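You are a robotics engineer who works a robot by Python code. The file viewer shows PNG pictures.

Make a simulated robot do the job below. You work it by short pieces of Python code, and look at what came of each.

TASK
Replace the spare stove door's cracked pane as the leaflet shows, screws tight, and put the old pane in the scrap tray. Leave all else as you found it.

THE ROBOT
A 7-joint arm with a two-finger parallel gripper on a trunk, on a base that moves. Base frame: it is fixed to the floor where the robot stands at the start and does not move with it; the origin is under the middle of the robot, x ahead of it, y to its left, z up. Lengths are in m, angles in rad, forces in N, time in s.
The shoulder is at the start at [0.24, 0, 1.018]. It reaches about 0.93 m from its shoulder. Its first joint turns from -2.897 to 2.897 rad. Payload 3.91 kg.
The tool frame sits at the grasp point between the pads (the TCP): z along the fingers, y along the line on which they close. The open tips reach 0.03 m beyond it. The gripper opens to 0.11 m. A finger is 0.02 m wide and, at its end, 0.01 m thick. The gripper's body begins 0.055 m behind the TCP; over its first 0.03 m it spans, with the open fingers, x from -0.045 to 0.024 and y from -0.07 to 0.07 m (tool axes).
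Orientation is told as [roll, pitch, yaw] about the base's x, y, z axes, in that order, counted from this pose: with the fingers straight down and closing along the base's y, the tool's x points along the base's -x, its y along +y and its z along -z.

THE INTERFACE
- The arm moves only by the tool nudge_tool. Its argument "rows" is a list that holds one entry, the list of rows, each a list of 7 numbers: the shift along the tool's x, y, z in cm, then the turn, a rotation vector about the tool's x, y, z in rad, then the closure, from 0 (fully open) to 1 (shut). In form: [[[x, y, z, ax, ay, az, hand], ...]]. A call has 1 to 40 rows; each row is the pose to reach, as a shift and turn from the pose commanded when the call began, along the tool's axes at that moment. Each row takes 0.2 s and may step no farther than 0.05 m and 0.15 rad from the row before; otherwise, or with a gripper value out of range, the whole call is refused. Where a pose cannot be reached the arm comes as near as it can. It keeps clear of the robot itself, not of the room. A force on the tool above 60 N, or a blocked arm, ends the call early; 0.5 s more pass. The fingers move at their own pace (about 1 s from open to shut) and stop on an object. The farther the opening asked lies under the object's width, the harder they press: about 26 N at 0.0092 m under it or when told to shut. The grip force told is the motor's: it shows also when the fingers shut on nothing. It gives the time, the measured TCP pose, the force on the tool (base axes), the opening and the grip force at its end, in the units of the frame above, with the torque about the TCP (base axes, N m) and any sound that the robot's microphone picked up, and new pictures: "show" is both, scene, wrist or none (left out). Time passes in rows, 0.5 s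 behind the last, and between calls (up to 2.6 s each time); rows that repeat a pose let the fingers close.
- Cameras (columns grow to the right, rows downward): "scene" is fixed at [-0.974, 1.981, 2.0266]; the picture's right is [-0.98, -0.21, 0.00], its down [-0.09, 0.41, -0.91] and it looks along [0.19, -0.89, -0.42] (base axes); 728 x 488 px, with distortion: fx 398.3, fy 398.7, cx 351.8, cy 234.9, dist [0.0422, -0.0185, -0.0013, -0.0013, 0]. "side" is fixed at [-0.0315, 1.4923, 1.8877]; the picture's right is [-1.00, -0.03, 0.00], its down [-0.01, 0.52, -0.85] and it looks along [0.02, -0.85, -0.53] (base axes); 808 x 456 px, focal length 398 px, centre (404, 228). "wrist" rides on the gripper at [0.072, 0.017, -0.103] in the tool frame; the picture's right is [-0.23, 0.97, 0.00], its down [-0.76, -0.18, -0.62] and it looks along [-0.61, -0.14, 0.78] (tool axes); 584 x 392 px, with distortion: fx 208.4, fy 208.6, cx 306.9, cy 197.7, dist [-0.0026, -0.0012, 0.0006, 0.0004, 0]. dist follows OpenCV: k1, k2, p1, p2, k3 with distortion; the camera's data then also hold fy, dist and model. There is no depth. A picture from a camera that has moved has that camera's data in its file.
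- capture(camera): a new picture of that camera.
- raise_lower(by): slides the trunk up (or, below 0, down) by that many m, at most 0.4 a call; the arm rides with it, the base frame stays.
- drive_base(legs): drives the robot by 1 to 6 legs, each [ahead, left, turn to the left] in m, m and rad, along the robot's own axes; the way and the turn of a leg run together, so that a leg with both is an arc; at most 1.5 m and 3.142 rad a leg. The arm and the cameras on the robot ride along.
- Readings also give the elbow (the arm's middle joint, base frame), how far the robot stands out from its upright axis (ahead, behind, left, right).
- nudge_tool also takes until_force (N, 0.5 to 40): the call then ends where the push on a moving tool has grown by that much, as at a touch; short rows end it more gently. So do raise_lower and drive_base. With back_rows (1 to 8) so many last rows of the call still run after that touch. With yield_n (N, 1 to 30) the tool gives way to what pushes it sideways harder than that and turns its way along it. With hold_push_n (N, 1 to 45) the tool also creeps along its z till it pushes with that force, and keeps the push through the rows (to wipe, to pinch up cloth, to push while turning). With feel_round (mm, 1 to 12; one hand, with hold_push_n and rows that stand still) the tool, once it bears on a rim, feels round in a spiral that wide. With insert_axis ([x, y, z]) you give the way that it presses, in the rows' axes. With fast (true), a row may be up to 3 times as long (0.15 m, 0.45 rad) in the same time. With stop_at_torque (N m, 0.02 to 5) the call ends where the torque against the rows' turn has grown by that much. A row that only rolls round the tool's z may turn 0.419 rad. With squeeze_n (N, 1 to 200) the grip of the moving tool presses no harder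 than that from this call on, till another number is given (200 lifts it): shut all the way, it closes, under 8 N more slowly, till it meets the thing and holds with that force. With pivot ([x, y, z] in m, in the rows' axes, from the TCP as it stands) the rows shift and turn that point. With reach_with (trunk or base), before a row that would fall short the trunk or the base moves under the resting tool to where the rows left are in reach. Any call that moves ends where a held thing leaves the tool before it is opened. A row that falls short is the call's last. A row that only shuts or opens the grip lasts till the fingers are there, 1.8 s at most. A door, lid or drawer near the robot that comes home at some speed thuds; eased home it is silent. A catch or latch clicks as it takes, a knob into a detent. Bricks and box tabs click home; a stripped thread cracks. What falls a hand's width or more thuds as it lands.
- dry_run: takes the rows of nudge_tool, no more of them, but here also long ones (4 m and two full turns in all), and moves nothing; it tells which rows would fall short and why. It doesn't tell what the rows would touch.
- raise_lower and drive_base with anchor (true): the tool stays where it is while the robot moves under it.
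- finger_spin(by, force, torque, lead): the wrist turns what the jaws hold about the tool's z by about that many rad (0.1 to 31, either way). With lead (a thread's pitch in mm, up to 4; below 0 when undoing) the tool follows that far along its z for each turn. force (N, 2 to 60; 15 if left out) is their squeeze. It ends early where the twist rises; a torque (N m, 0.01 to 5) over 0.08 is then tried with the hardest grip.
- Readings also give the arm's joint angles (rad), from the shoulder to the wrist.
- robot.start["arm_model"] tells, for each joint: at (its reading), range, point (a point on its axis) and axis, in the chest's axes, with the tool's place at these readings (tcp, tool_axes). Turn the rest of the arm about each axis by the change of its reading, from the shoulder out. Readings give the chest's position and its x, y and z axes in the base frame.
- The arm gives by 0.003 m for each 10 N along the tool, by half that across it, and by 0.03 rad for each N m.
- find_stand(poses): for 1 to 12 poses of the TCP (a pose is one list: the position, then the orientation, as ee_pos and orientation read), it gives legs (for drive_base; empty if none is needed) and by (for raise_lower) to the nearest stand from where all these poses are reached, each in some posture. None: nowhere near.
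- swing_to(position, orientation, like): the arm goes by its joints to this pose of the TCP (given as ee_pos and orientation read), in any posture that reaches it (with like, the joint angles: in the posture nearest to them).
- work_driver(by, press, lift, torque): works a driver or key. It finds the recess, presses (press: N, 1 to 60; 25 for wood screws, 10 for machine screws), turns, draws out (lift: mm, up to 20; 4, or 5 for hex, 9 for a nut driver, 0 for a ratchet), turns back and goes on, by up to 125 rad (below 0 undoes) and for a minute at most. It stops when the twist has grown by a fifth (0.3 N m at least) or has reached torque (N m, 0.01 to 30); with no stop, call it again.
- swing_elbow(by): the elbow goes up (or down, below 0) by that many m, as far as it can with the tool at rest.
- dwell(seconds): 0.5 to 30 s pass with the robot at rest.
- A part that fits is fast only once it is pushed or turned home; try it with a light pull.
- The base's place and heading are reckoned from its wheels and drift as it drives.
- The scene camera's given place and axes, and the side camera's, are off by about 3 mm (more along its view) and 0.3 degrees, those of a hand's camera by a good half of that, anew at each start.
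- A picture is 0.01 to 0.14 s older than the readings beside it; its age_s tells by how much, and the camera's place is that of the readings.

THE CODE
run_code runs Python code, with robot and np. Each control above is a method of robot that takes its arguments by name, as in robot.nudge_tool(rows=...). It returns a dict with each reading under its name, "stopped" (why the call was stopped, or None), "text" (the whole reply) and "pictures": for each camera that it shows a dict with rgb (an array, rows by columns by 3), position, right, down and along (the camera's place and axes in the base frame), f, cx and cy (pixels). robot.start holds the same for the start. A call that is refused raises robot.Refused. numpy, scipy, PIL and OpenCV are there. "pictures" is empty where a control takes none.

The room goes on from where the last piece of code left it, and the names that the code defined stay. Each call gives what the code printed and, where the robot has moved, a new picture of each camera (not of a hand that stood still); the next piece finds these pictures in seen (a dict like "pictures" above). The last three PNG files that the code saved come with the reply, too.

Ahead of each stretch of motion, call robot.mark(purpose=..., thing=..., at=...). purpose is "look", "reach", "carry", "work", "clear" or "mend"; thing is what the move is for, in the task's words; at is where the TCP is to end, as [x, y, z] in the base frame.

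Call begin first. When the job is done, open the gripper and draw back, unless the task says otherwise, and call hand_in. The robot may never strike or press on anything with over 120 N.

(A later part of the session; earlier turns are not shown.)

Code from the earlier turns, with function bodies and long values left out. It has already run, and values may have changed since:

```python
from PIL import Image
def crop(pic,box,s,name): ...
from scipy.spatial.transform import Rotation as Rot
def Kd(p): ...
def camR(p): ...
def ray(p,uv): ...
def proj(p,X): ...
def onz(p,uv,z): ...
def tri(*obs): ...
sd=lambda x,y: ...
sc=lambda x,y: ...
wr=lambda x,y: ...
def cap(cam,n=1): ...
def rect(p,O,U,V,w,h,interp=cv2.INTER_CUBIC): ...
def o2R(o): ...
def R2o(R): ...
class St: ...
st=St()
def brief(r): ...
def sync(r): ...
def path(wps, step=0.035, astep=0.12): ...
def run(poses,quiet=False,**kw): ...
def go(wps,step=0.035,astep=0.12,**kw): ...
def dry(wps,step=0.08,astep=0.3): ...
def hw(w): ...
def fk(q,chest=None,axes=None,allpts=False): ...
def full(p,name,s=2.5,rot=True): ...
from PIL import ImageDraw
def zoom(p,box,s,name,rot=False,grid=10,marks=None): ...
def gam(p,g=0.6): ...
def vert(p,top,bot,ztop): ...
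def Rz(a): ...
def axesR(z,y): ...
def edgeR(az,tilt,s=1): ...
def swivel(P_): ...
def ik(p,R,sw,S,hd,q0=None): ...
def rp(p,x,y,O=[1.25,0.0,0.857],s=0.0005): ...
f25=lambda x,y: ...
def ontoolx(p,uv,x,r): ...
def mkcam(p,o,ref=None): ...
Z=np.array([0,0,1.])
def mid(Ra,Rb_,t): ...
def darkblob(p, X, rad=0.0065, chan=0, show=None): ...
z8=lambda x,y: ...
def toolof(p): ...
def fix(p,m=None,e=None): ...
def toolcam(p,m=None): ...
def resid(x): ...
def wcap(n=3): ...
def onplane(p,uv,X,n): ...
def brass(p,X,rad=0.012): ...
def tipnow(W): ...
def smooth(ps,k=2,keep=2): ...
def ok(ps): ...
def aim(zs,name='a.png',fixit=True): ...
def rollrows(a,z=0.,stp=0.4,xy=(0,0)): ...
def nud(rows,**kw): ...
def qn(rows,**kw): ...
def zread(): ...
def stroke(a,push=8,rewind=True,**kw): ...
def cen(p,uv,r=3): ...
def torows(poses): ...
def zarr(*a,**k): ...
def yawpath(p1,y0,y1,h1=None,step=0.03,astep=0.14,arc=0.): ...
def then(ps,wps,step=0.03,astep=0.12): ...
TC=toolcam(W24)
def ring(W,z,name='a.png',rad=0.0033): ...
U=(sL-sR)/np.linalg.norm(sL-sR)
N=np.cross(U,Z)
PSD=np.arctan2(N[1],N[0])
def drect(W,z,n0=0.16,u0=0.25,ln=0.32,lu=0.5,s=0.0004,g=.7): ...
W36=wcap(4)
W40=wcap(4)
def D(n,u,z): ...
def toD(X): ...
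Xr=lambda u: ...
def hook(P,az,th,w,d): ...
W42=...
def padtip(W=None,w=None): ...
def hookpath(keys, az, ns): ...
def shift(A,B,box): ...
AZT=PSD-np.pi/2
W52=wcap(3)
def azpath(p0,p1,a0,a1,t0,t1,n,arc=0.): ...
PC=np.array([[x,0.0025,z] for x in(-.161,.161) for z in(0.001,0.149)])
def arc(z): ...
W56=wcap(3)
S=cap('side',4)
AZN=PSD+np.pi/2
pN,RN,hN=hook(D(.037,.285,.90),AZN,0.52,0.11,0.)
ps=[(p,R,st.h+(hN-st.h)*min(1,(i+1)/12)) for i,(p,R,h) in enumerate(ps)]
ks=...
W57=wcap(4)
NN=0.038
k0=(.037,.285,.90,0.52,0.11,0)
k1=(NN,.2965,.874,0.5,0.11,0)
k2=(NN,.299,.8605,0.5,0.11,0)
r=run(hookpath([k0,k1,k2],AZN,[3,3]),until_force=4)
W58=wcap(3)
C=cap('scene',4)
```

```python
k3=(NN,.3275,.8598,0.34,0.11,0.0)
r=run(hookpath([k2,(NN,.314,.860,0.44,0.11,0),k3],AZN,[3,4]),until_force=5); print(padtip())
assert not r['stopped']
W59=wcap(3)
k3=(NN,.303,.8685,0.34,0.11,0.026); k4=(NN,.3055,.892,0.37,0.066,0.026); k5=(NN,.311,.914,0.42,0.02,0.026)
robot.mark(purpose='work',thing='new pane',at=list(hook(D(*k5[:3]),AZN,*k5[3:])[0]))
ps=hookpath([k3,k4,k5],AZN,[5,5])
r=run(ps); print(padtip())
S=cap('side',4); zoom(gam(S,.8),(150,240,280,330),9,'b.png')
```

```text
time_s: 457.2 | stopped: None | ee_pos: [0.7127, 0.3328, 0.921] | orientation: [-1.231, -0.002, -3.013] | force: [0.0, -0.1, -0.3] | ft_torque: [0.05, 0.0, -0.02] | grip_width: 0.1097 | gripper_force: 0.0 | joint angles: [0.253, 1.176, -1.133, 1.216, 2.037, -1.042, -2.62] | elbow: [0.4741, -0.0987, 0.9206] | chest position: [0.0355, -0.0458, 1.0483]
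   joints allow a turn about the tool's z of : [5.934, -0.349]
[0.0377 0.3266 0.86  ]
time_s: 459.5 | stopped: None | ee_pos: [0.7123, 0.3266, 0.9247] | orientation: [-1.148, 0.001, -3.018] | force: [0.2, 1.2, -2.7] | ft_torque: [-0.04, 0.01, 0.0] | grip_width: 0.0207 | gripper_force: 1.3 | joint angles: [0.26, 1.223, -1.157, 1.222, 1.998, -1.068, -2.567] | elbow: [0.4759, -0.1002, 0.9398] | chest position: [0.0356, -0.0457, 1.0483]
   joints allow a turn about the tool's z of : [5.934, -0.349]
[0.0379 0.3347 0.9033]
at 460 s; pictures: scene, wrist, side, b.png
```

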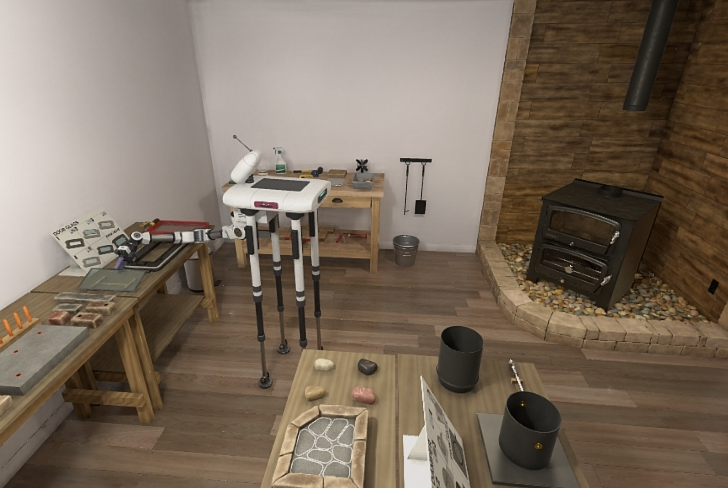

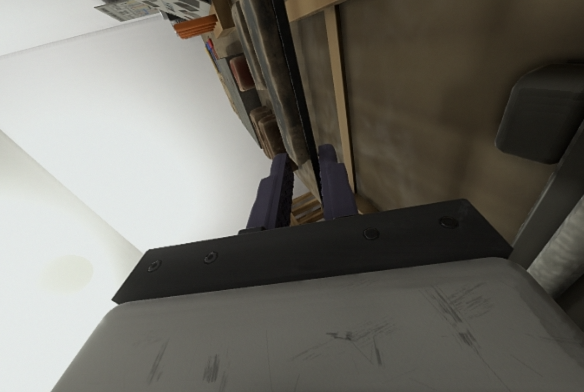

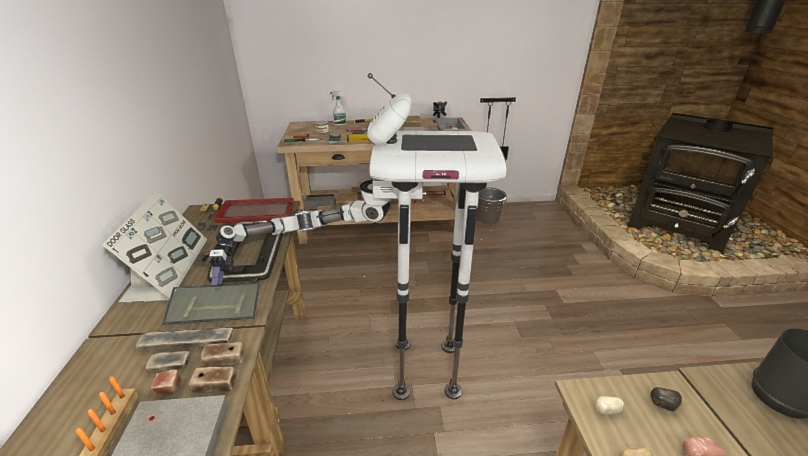

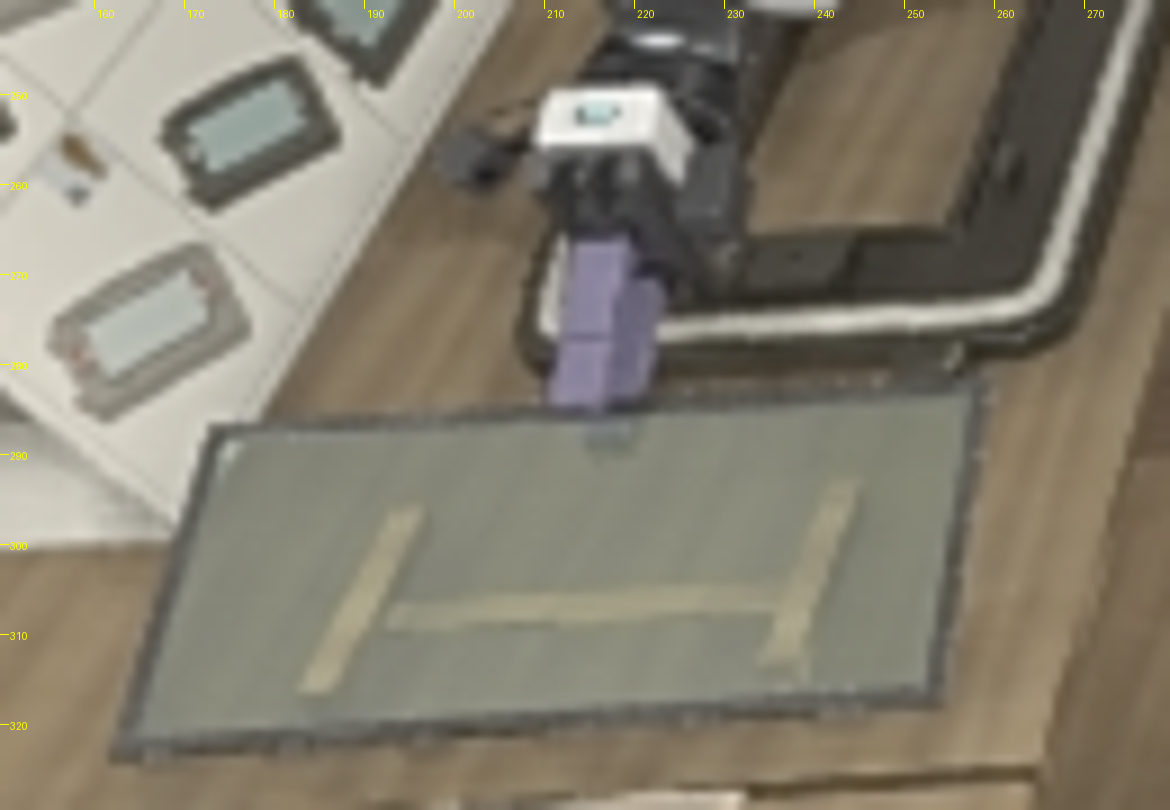

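```python
r=go([(None,None,1.0)])
W60=wcap(3)
kD=(-.0645,0,.9285,0.38,0.0049,0.026)
pD,RD,_=hook(D(*kD[:3]),PSD,*kD[3:])
robot.mark(purpose='carry',thing='new pane',at=list(pD))
r=go([(st.p+Z*0.006,None,None,0.003),(st.p+Z*0.02-N*0.003,None,None,0.005)])
W61=wcap(3)
Image.fromarray(np.hstack([zarr(gam(W,.45),(260,90,340,230),6) for W in(W52,W60,W61)])).save('a.png')
ps=path([(st.p+Z*0.03-N*0.008,None,None,0.01)]); ps+=azpath(ps[-1][0],pD+Z*0.045,AZN,PSD,0.42,0.38,32,0.012)
ps=[(p,R,h) for p,R,h in ps]; ps=then(ps,[(pD+Z*0.018,None,None,0.009)])
C=np.array([[toD(c) for c in p+PC@R.T] for p,R,h in ps]); print(C[3:-3,:,2].min(),C[3:,:,0].max())
ok(ps)
```

```text
time_s: 460.3 | stopped: None | ee_pos: [0.7124, 0.3266, 0.925] | orientation: [-1.148, -0.001, -3.018] | force: [0.3, -0.3, -0.5] | ft_torque: [0.01, 0.04, -0.02] | grip_width: 0.0048 | gripper_force: 26.4 | joint angles: [0.258, 1.225, -1.157, 1.222, 1.998, -1.07, -2.566] | elbow: [0.4759, -0.1002, 0.9398] | chest position: [0.0356, -0.0458, 1.0483]
   mean force : [0.04, 0.13, -1.17]
   joints allow a turn about the tool's z of : [5.934, -0.349]
time_s: 462.4 | stopped: None | ee_pos: [0.7099, 0.3259, 0.9449] | orientation: [-1.147, -0.002, -3.017] | force: [-0.9, -0.3, -5.7] | ft_torque: [-0.49, -0.09, 0.01] | grip_width: 0.0048 | gripper_force: 26.2 | joint angles: [0.272, 1.257, -1.162, 1.25, 2.011, -1.066, -2.524] | elbow: [0.4812, -0.1046, 0.9504] | chest position: [0.0359, -0.0456, 1.0488]
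   joints allow a turn about the tool's z of : [5.934, -0.524]
0.9117229013587047 0.2041269656274046
every row is in reach
at 462 s; pictures: scene, wrist, side, a.png
```

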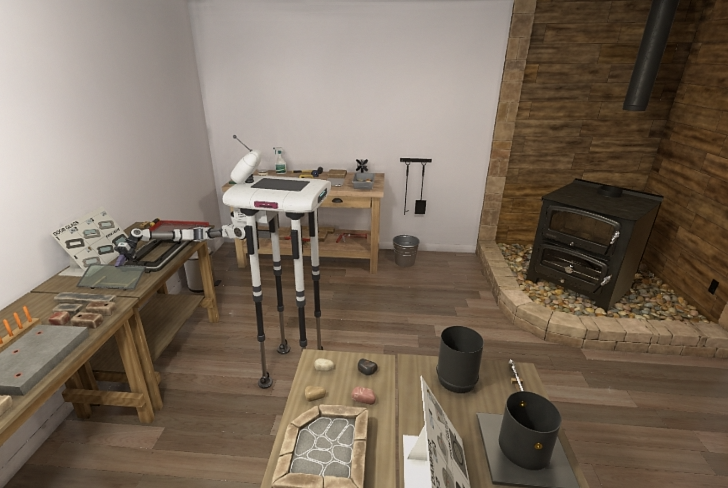

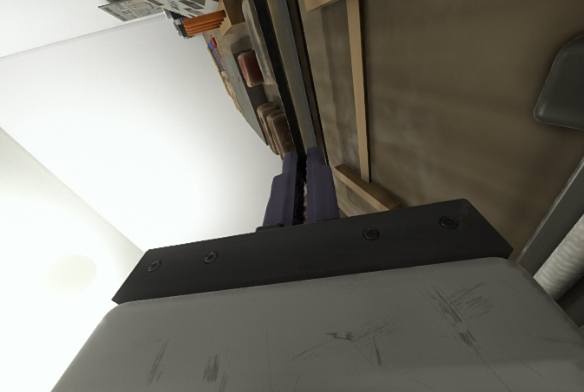

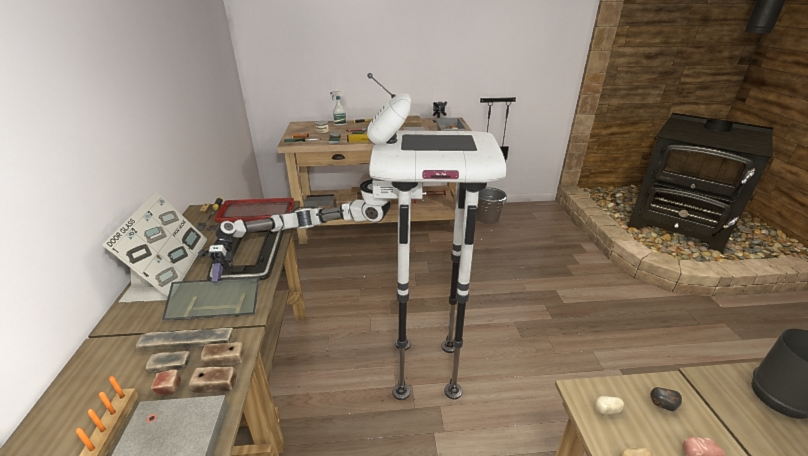

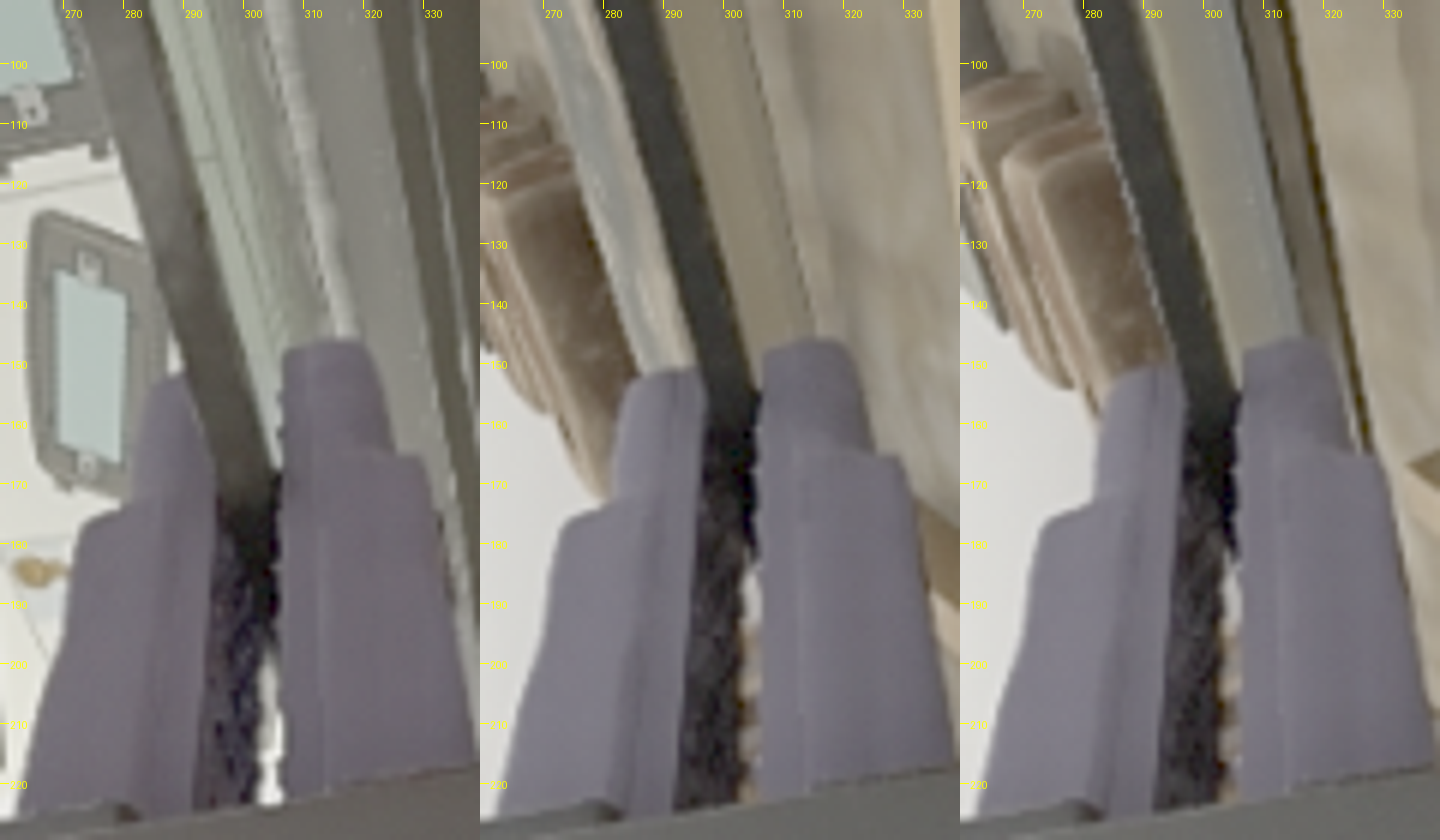

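```python
print(st.p, st.h, R2o(st.R))
print(TC)
W62=wcap(62)
S62=cap('side',62)
```

```text
[0.7106 0.3268 0.9448] 1.0 [-1.1508  0.     -3.0181]
{'position': array([ 0.0698,  0.018 , -0.1052]), 'right': array([-0.2242,  0.9746, -0.0017]), 'down': array([-0.7614, -0.1762, -0.6238]), 'along': array([-0.6082, -0.1386,  0.7816]), 'f': 208.4, 'cx': 306.9, 'cy': 197.7, 'fy': 208.6, 'dist': array([-0.0026, -0.0012,  0.0006,  0.0004,  0.    ]), 'model': 'radial', 'age_s': 0.023, 'rgb': array([[[129,  46,  37],
        [128,  45,  37],
        [128,  46,  38],
        ...,
        [ 26,  24,  21],
        [ 26,  24,  20],
        [ 26,  23,  21]],

       [[129,  46,  38],
        [129,  46,  38],
        [129,  46,  38],
        ...,
        [ 27,  25,  22],
        [ 28,  25,  22],
        [ 28,  25,  22]],

       [[129,  46,  38],
        [128,  45,  37],
        [128,  46,  37],
        ...,
        [ 29,  26,  23],
        [ 30,  27,  24],
        [ 30,  27,  24]],

       ...,

       [[118, 117, 102],
        [121, 119, 105],
        [128, 126, 111],
        ...,
        [ 89,  83,  76],
        [ 88,  82,  76],
        [ 88,  82,  76]],

       [[131, 129, 114],
        [127, 125, 110],
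        [125, 123, 107],
        ...,
        [ 88,  83,  76],
        [ 88,  83,  76],
        [ 88,  83,  76]],

       [[127, 124, 109],
        [125, 122, 106],
        [135, 132, 116],
        ...,
        [ 89,  85,  77],
        [ 89,  84,  76],
        [ 88,  84,  76]]], shape=(392, 584, 3), dtype=uint8), 'raw': {'position': array([ 0.7286, -0.2385,  1.0366]), 'right': array([-0.9936,  0.1122,  0.0022]), 'down': array([0.0892, 0.778 , 0.622 ]), 'along': array([ 0.0681,  0.6182, -0.7831]), 'f': 208.4, 'cx': 306.9, 'cy': 197.7, 'fy': 208.6, 'dist': array([-0.0026, -0.0012,  0.0006,  0.0004,  0.    ]), 'model': 'radial', 'age_s': 0.023, 'rgb': array([[[129,  46,  37],
        [128,  45,  37],
        [128,  46,  38],
        ...,
        [ 26,  24,  21],
        [ 26,  24,  20],
        [ 26,  23,  21]],

       [[129,  46,  38],
        [129,  46,  38],
        [129,  46,  38],
        ...,
        [ 27,  25,  22],
        [ 28,  25,  22],
        [ 28,  25,  22]],

       [[129,  46,  38],
        [128,  45,  37],
        [128,  46,  37],
        ...,
        [ 29,  26,  23],
        [ 30,  27,  24],
        [ 30,  27,  24]],

       ...,

       [[118, 117, 102],
        [121, 119, 105],
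        [128, 126, 111],
        ...,
        [ 89,  83,  76],
        [ 88,  82,  76],
        [ 88,  82,  76]],

       [[131, 129, 114],
        [127, 125, 110],
        [125, 123, 107],
        ...,
        [ 88,  83,  76],
        [ 88,  83,  76],
        [ 88,  83,  76]],

       [[127, 124, 109],
        [125, 122, 106],
        [135, 132, 116],
        ...,
        [ 89,  85,  77],
        [ 89,  84,  76],
        [ 88,  84,  76]]], shape=(392, 584, 3), dtype=uint8)}, 't': array([ 0.7368, -0.1652,  0.9334]), 'R': array([[ 0.1171, -0.993 , -0.0024],
       [-0.9931, -0.1171, -0.0018],
       [ 0.0014,  0.0026, -1.0001]])}
at 462 s; pictures: none, as the robot has not moved
```

```python
from PIL import Image
Image.fromarray(W62['rgb']).resize((1168,784),Image.LANCZOS).save('w.png')
Image.fromarray(S62['rgb']).resize((1616,912),Image.LANCZOS).save('s.png')
print(st.last['text'])
```

```text
time_s: 462.4
ee_pos: [0.7099, 0.3259, 0.9449]
orientation: [-1.147, -0.002, -3.017]
force: [-0.9, -0.3, -5.7]
ft_torque: [-0.49, -0.09, 0.01]
grip_width: 0.0048
gripper_force: 26.2
joint angles: [0.272, 1.257, -1.162, 1.25, 2.011, -1.066, -2.524]
elbow: [0.4812, -0.1046, 0.9504]
joints allow a turn about the tool's z of: [5.934, -0.524]
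trunk travel left (down, up): [-0.563, 0.119]
robot x, y, heading: [-0.1061, -0.0461, 0.006]
stands out: [0.929, 0.34, 0.401, 0.34]
chest position: [0.0359, -0.0456, 1.0488]
chest axes: [[1.0, 0.0065, -0.0005], [-0.0065, 1.0, -0.0003], [0.0005, 0.0003, 1.0]]
at 462 s; pictures: w.png, s.png
```

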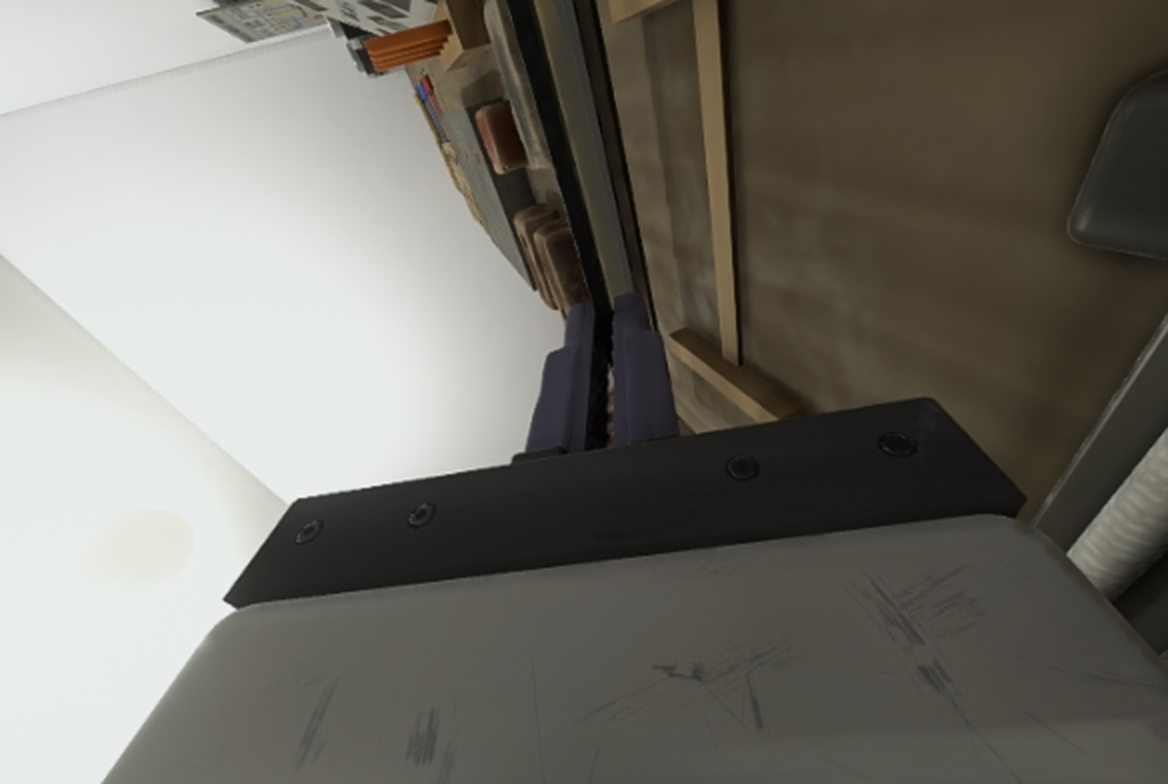

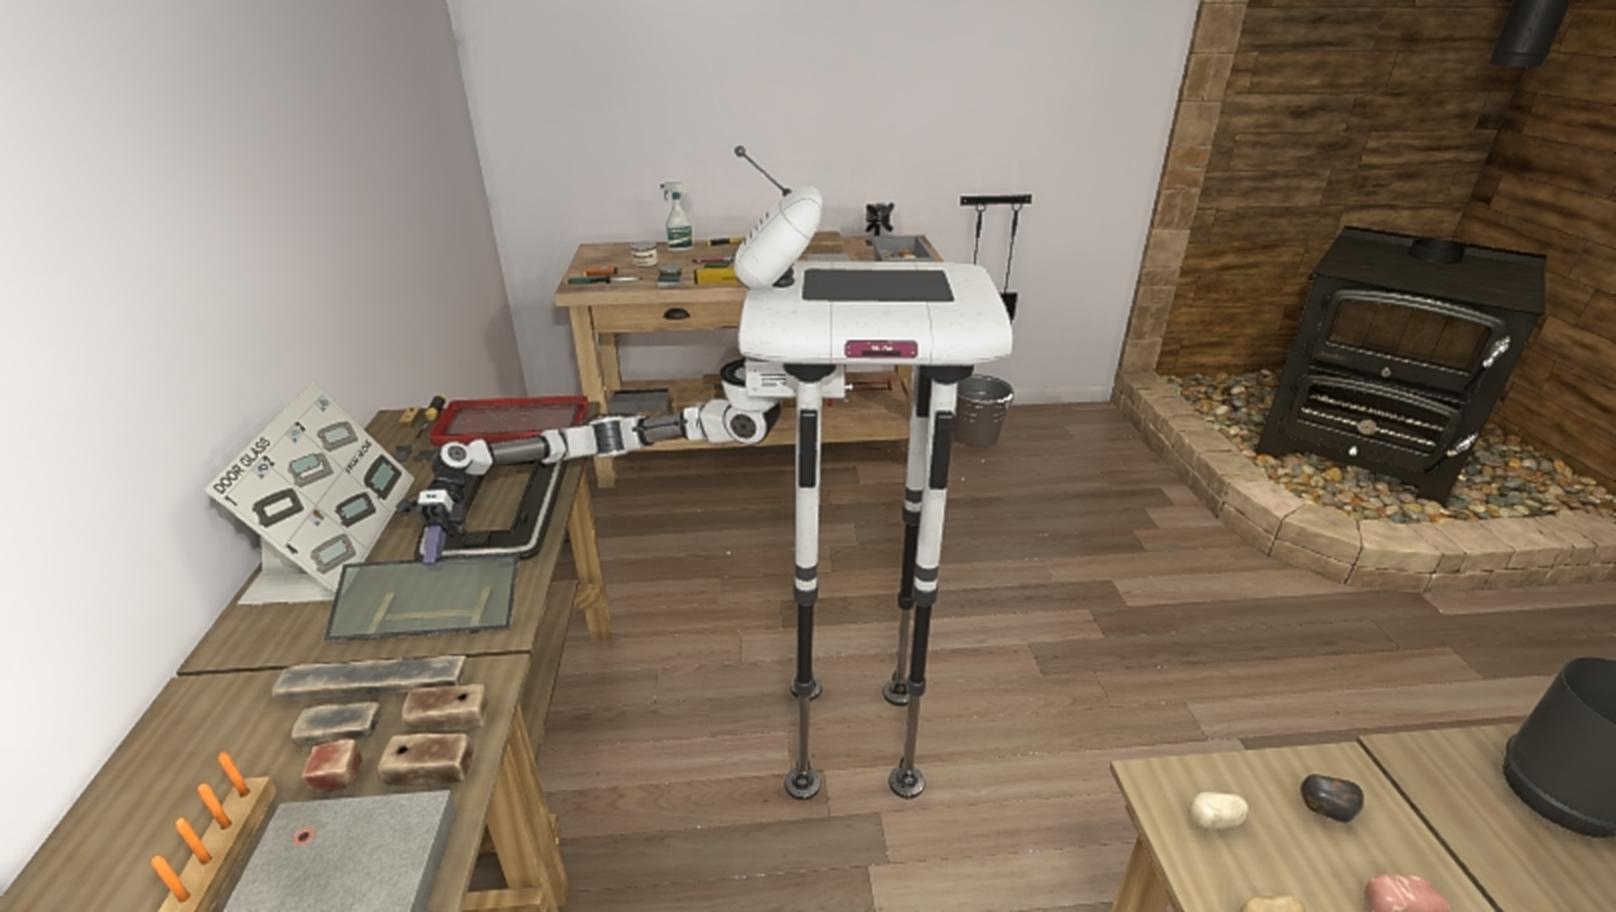

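```python
mk=[proj(TC,[0.0095,0,z])[0] for z in (0,0.01,0.02,0.03)]
print(mk)
a=zarr(gam(W62,.45),(260,110,350,230),9,marks=mk)
b=zarr(gam(W61,.45),(260,110,350,230),9,marks=mk)
Image.fromarray(np.hstack([a,b])).save('w.png')
zoom(S62,(150,260,280,335),10,'s.png')
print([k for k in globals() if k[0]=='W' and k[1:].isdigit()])
print(PC)
```

```text
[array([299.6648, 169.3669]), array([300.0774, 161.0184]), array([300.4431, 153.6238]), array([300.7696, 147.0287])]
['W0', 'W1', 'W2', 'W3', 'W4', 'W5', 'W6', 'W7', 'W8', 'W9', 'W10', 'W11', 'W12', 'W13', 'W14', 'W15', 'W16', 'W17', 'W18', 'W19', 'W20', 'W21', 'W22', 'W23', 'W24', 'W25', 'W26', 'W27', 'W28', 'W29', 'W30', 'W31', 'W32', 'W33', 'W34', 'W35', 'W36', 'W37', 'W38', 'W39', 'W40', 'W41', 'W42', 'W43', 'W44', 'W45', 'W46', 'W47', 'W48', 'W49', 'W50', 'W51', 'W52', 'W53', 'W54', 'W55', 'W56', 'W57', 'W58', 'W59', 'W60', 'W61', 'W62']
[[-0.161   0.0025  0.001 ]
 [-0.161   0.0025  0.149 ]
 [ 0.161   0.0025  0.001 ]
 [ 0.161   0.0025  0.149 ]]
at 462 s; pictures: w.png, s.png
```

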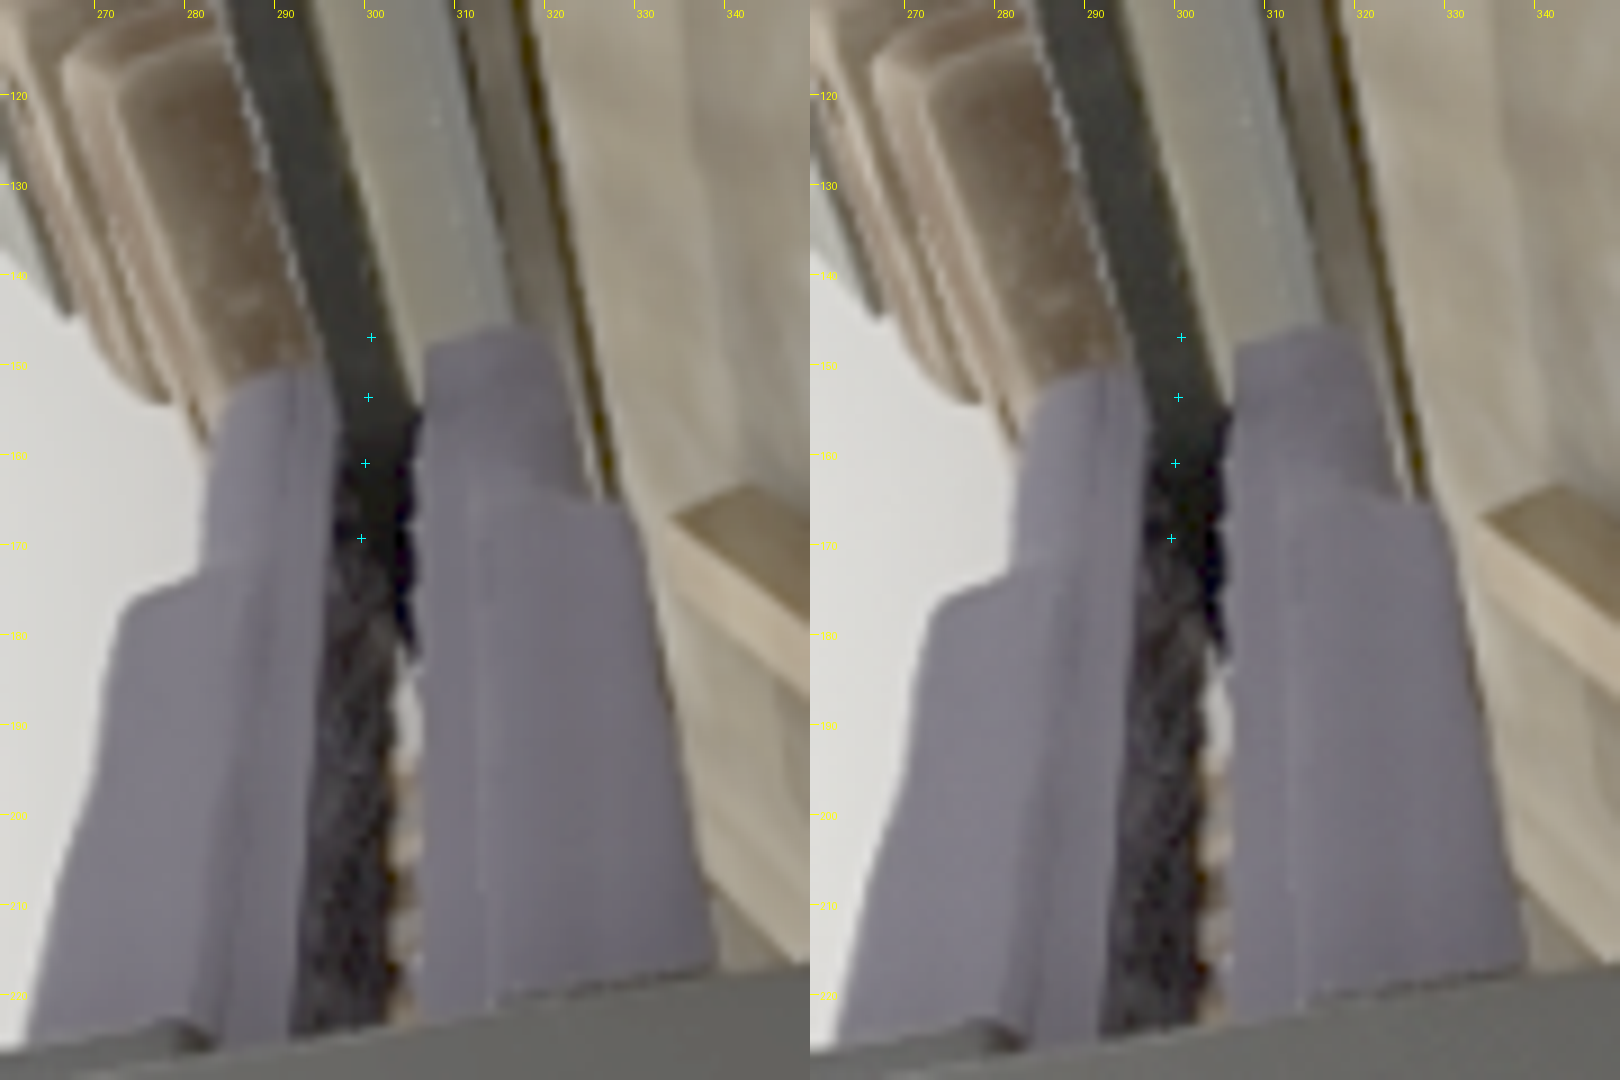

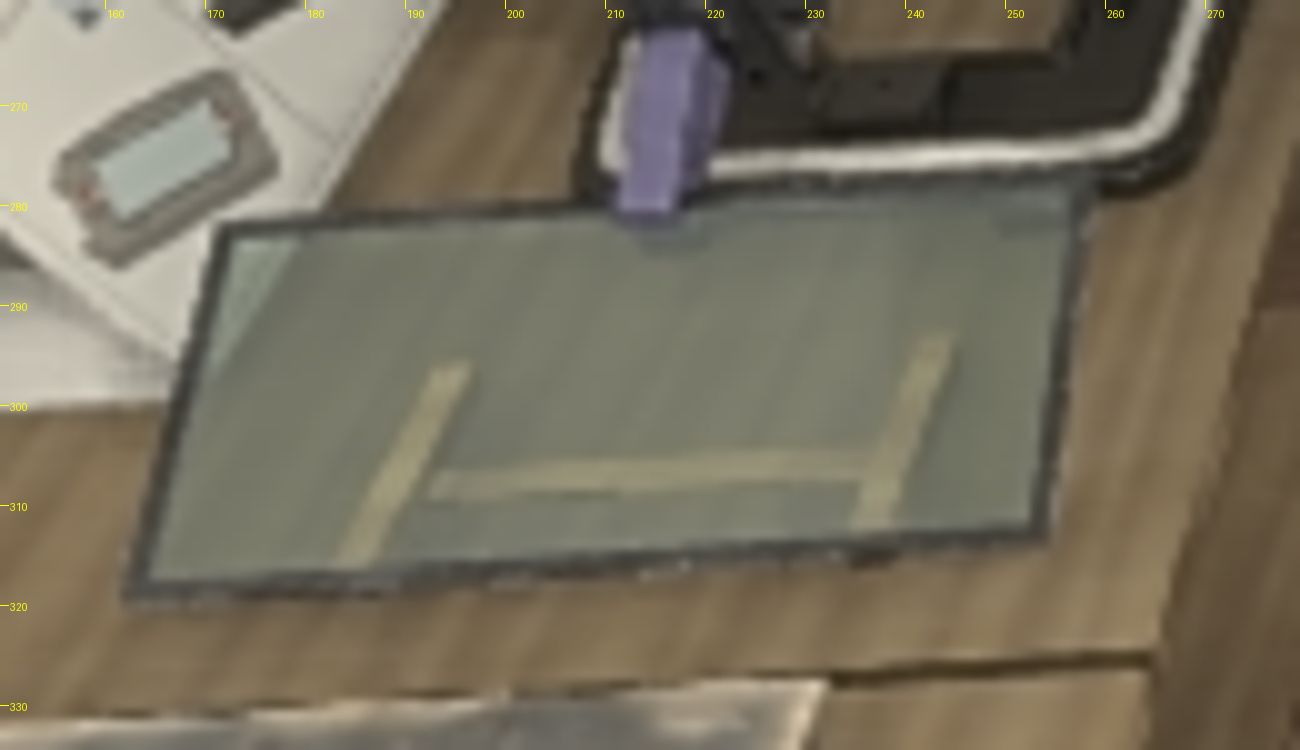

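```python
S62=cap('side',8); C62=cap('scene',8)
from scipy.ndimage import map_coordinates
t=np.array(st.last['ee_pos']); Rm=o2R(st.last['orientation'])
print(t,W62['t'],R2o(W62['R']))
def toolrect(P,t,Rm,y=-0.0024,s=0.0003,x0=0.19,z0=-0.03,lx=0.38,lz=0.23):
    return rect(P,t+Rm@[x0,y,z0],-Rm[:,0]*lx,Rm[:,2]*lz,int(round(lx/s)),int(round(lz/s)))
A=toolrect(S62,t,Rm); B=toolrect(C62,t,Rm)
im=Image.fromarray(np.vstack([A,B])); d=ImageDraw.Draw(im)
for k in (0,A.shape[0]):
    for x in (-0.16,-0.01,0.01,0.16):
        X=(0.19-x)/0.0003; d.line([X,k+60,X,k+160],fill='cyan'); d.line([X,k+620,X,k+680],fill='cyan')
    for z in (0.017,0.03,0.165):
        Y=k+(z+0.03)/0.0003; d.line([60,Y,140,Y],fill='cyan'); d.line([1120,Y,1200,Y],fill='cyan'); d.line([560,Y,700,Y],fill='cyan')
im.save('s.png'); print(Rm)
```

```text
[0.7099 0.3259 0.9449] [0.7102 0.3264 0.9457] [-1.1469 -0.0002 -3.0187]
[[ 0.9922  0.0493 -0.1141]
 [ 0.1243 -0.4083  0.9044]
 [-0.002  -0.9115 -0.4112]]
at 462 s; pictures: s.png
```

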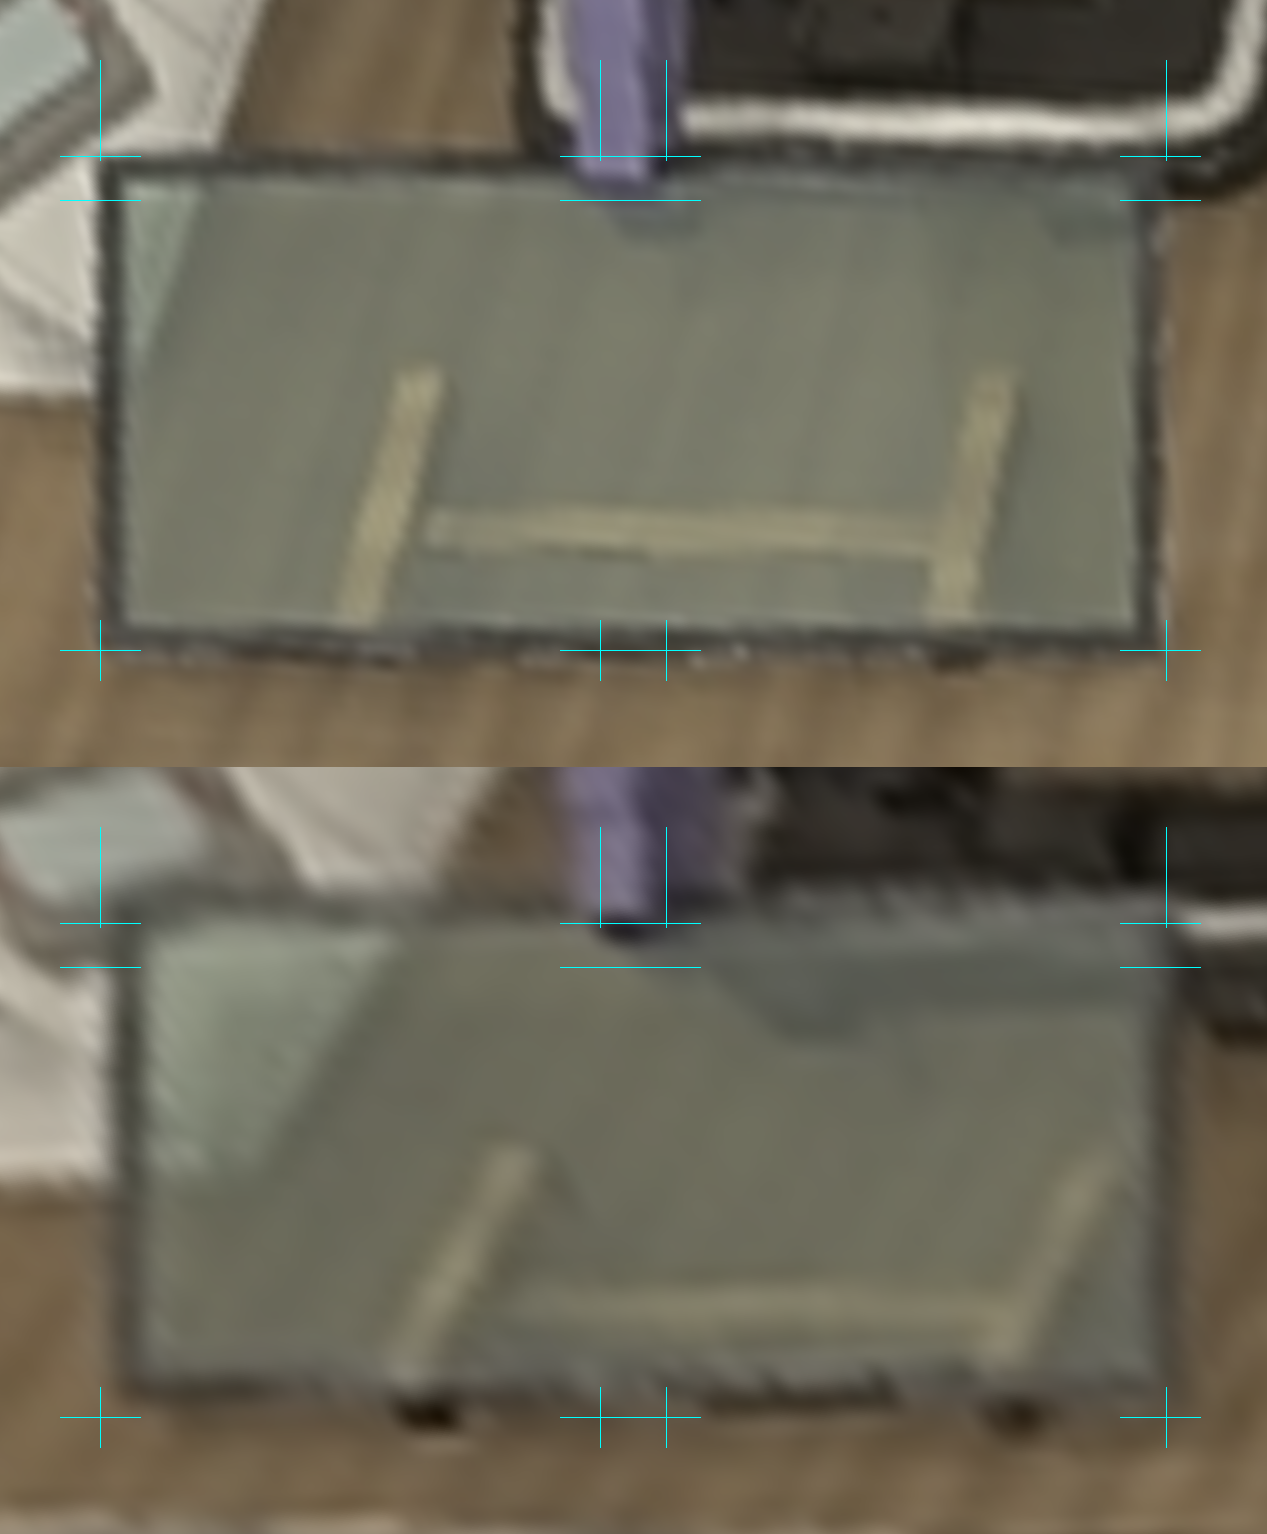

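```python
def torect(P,X,y=-0.0024):
    Y=onplane(P,proj(P,t+Rm@np.array(X))[0],t+Rm@[0,y,0],Rm[:,1]); q=Rm.T@(Y-t); return (0.19-q[0])/0.0003,(q[2]+0.03)/0.0003
for P in (S62,C62):
    print([np.round(torect(P,[x,y,z]),0) for y,z in ((-0.0124,0.03),(-0.0124,0.01),(0.0024,0.03),(0.0124,0.03)) for x in (0.01,-0.01)])
g=A.astype(float)
for r0 in (230,330,430,530,600):
    pr=g[r0-25:r0+25].mean((0,2))
    print(r0,[ (np.argmin(pr[a:b])+a) for a,b in ((80,140),(1120,1180))])
for c0 in (250,450,800,1050):
    pr=g[:,c0-40:c0+40].mean((1,2)); print(c0,np.argmin(pr[600:680])+600,np.argmin(pr[140:200])+140)
import matplotlib; matplotlib.use('Agg')
```

```text
[array([586., 182.]), array([653., 182.]), array([586., 115.]), array([653., 115.]), array([607., 208.]), array([674., 208.]), array([622., 226.]), array([688., 226.])]
[array([572., 177.]), array([639., 177.]), array([572., 110.]), array([639., 110.]), array([613., 211.]), array([680., 211.]), array([641., 234.]), array([708., 234.])]
230 [np.int64(110), np.int64(1145)]
330 [np.int64(111), np.int64(1147)]
430 [np.int64(108), np.int64(1147)]
530 [np.int64(109), np.int64(1147)]
600 [np.int64(111), np.int64(1146)]
250 650 164
450 647 163
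800 641 150
1050 641 160
Traceback (most recent call last):
  File "code86", line 11, in <module>
    import matplotlib; matplotlib.use('Agg')
    ^^^^^^^^^^^^^^^^^
ModuleNotFoundError: No module named 'matplotlib'
at 462 s; pictures: none, as the robot has not moved
```

```python
im=Image.fromarray(A[0:300,500:780]).resize((1120,1200),Image.BICUBIC); d=ImageDraw.Draw(im)
for y,c in ((-0.0124,'cyan'),(-0.0024,'yellow'),(0.0124,'red')):
    q=[torect(S62,[x,y,z]) for x,z in ((0.01,0),(0.01,0.03),(-0.01,0.03),(-0.01,0))]
    d.line([((a-500)*4,b*4) for a,b in q],fill=c)
im.save('s.png')
for k in range(40,63):
    W=globals()['W%d'%k]
    if 't' in W: print(k,np.round(toD(W['t']),3),np.round(R2o(W['R']),2))
```

```text
40 [0.    0.197 0.944] [0.   0.   0.12]
41 [ 0.229 -0.186  0.916] [ 0.   -0.    0.12]
42 [-0.095  0.004  0.96 ] [-0.97 -0.    1.7 ]
43 [-0.093  0.     0.911] [-0.97 -0.    1.7 ]
44 [-0.084  0.001  0.91 ] [-0.97 -0.    1.7 ]
45 [-0.083  0.     0.918] [-0.96 -0.    1.7 ]
46 [-0.095  0.     0.928] [-1.28  0.    1.7 ]
47 [-0.092  0.001  0.927] [-1.3   0.    1.69]
48 [-0.065  0.     0.909] [-0.51 -0.    1.69]
49 [-0.067  0.002  0.918] [-0.6  -0.    1.69]
50 [-0.085  0.     0.928] [-1.27 -0.    1.69]
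51 [-0.059  0.001  0.929] [-1.19  0.    1.69]
52 [-0.062  0.     0.947] [-1.19  0.    1.69]
53 [ 0.048 -0.318  0.966] [-1.02 -0.    0.12]
54 [ 0.047 -0.316  0.932] [-1.02  0.    0.13]
55 [ 0.048 -0.301  0.901] [-0.62  0.    0.13]
56 [ 0.048 -0.288  0.957] [-0.62  0.    0.12]
57 [0.038 0.285 0.965] [-1.05 -0.   -3.02]
58 [0.039 0.298 0.923] [-1.07 -0.   -3.02]
59 [0.038 0.316 0.922] [-1.23 -0.   -3.02]
60 [0.039 0.312 0.926] [-1.15  0.   -3.02]
61 [0.035 0.311 0.946] [-1.15 -0.   -3.02]
62 [0.035 0.311 0.946] [-1.15 -0.   -3.02]
at 462 s; pictures: s.png
```

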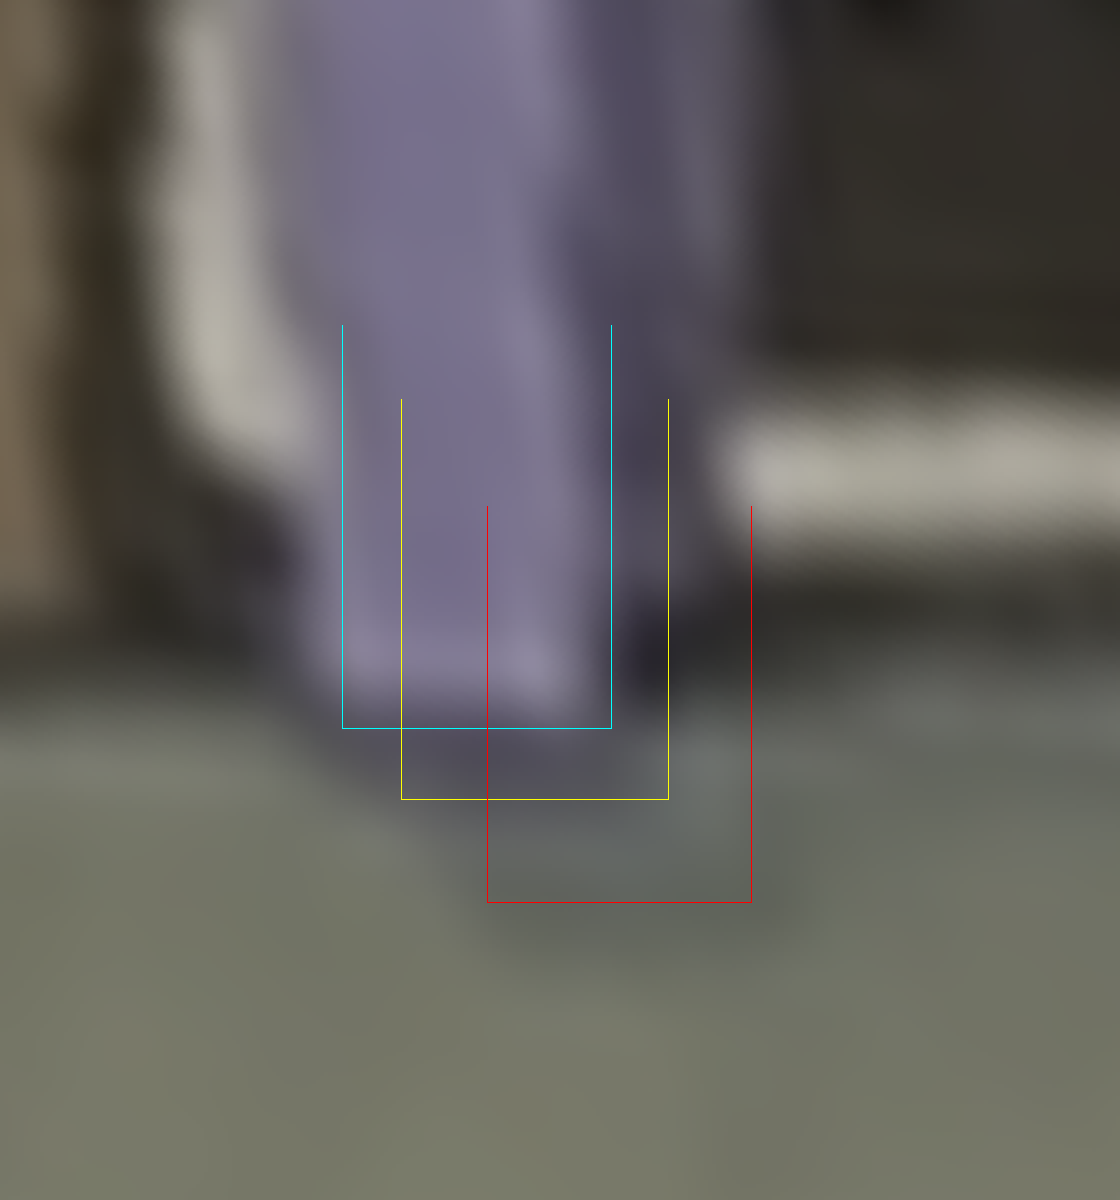

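```python
def dov(W,z,g=.5):
    im=drect(W,z,g=g); d=ImageDraw.Draw(im)
    f=lambda n,u:((0.25-u)/0.0004,(0.16-n)/0.0004)
    for s in (1,-1):
        d.line([f(-.019,s*.1613),f(-.03,s*.1613)],fill='cyan'); d.line([f(.019,s*.1613),f(.03,s*.1613)],fill='cyan')
        for s2 in (1,-1):
            for u in (.1,.127): d.line([f(s2*.0765,s*u),f(s2*.0705,s*u)],fill='yellow')
        X,Y=f(0,s*0.1798); d.ellipse([X-12,Y-12,X+12,Y+12],outline='red')
    return np.array(im)
Image.fromarray(np.vstack([dov(W42,0.8805),dov(W52,0.8805)])).save('s.png')
full(gam(W52,.5),'w.png',2.5,False)
```

```text
at 462 s; pictures: s.png, w.png
```

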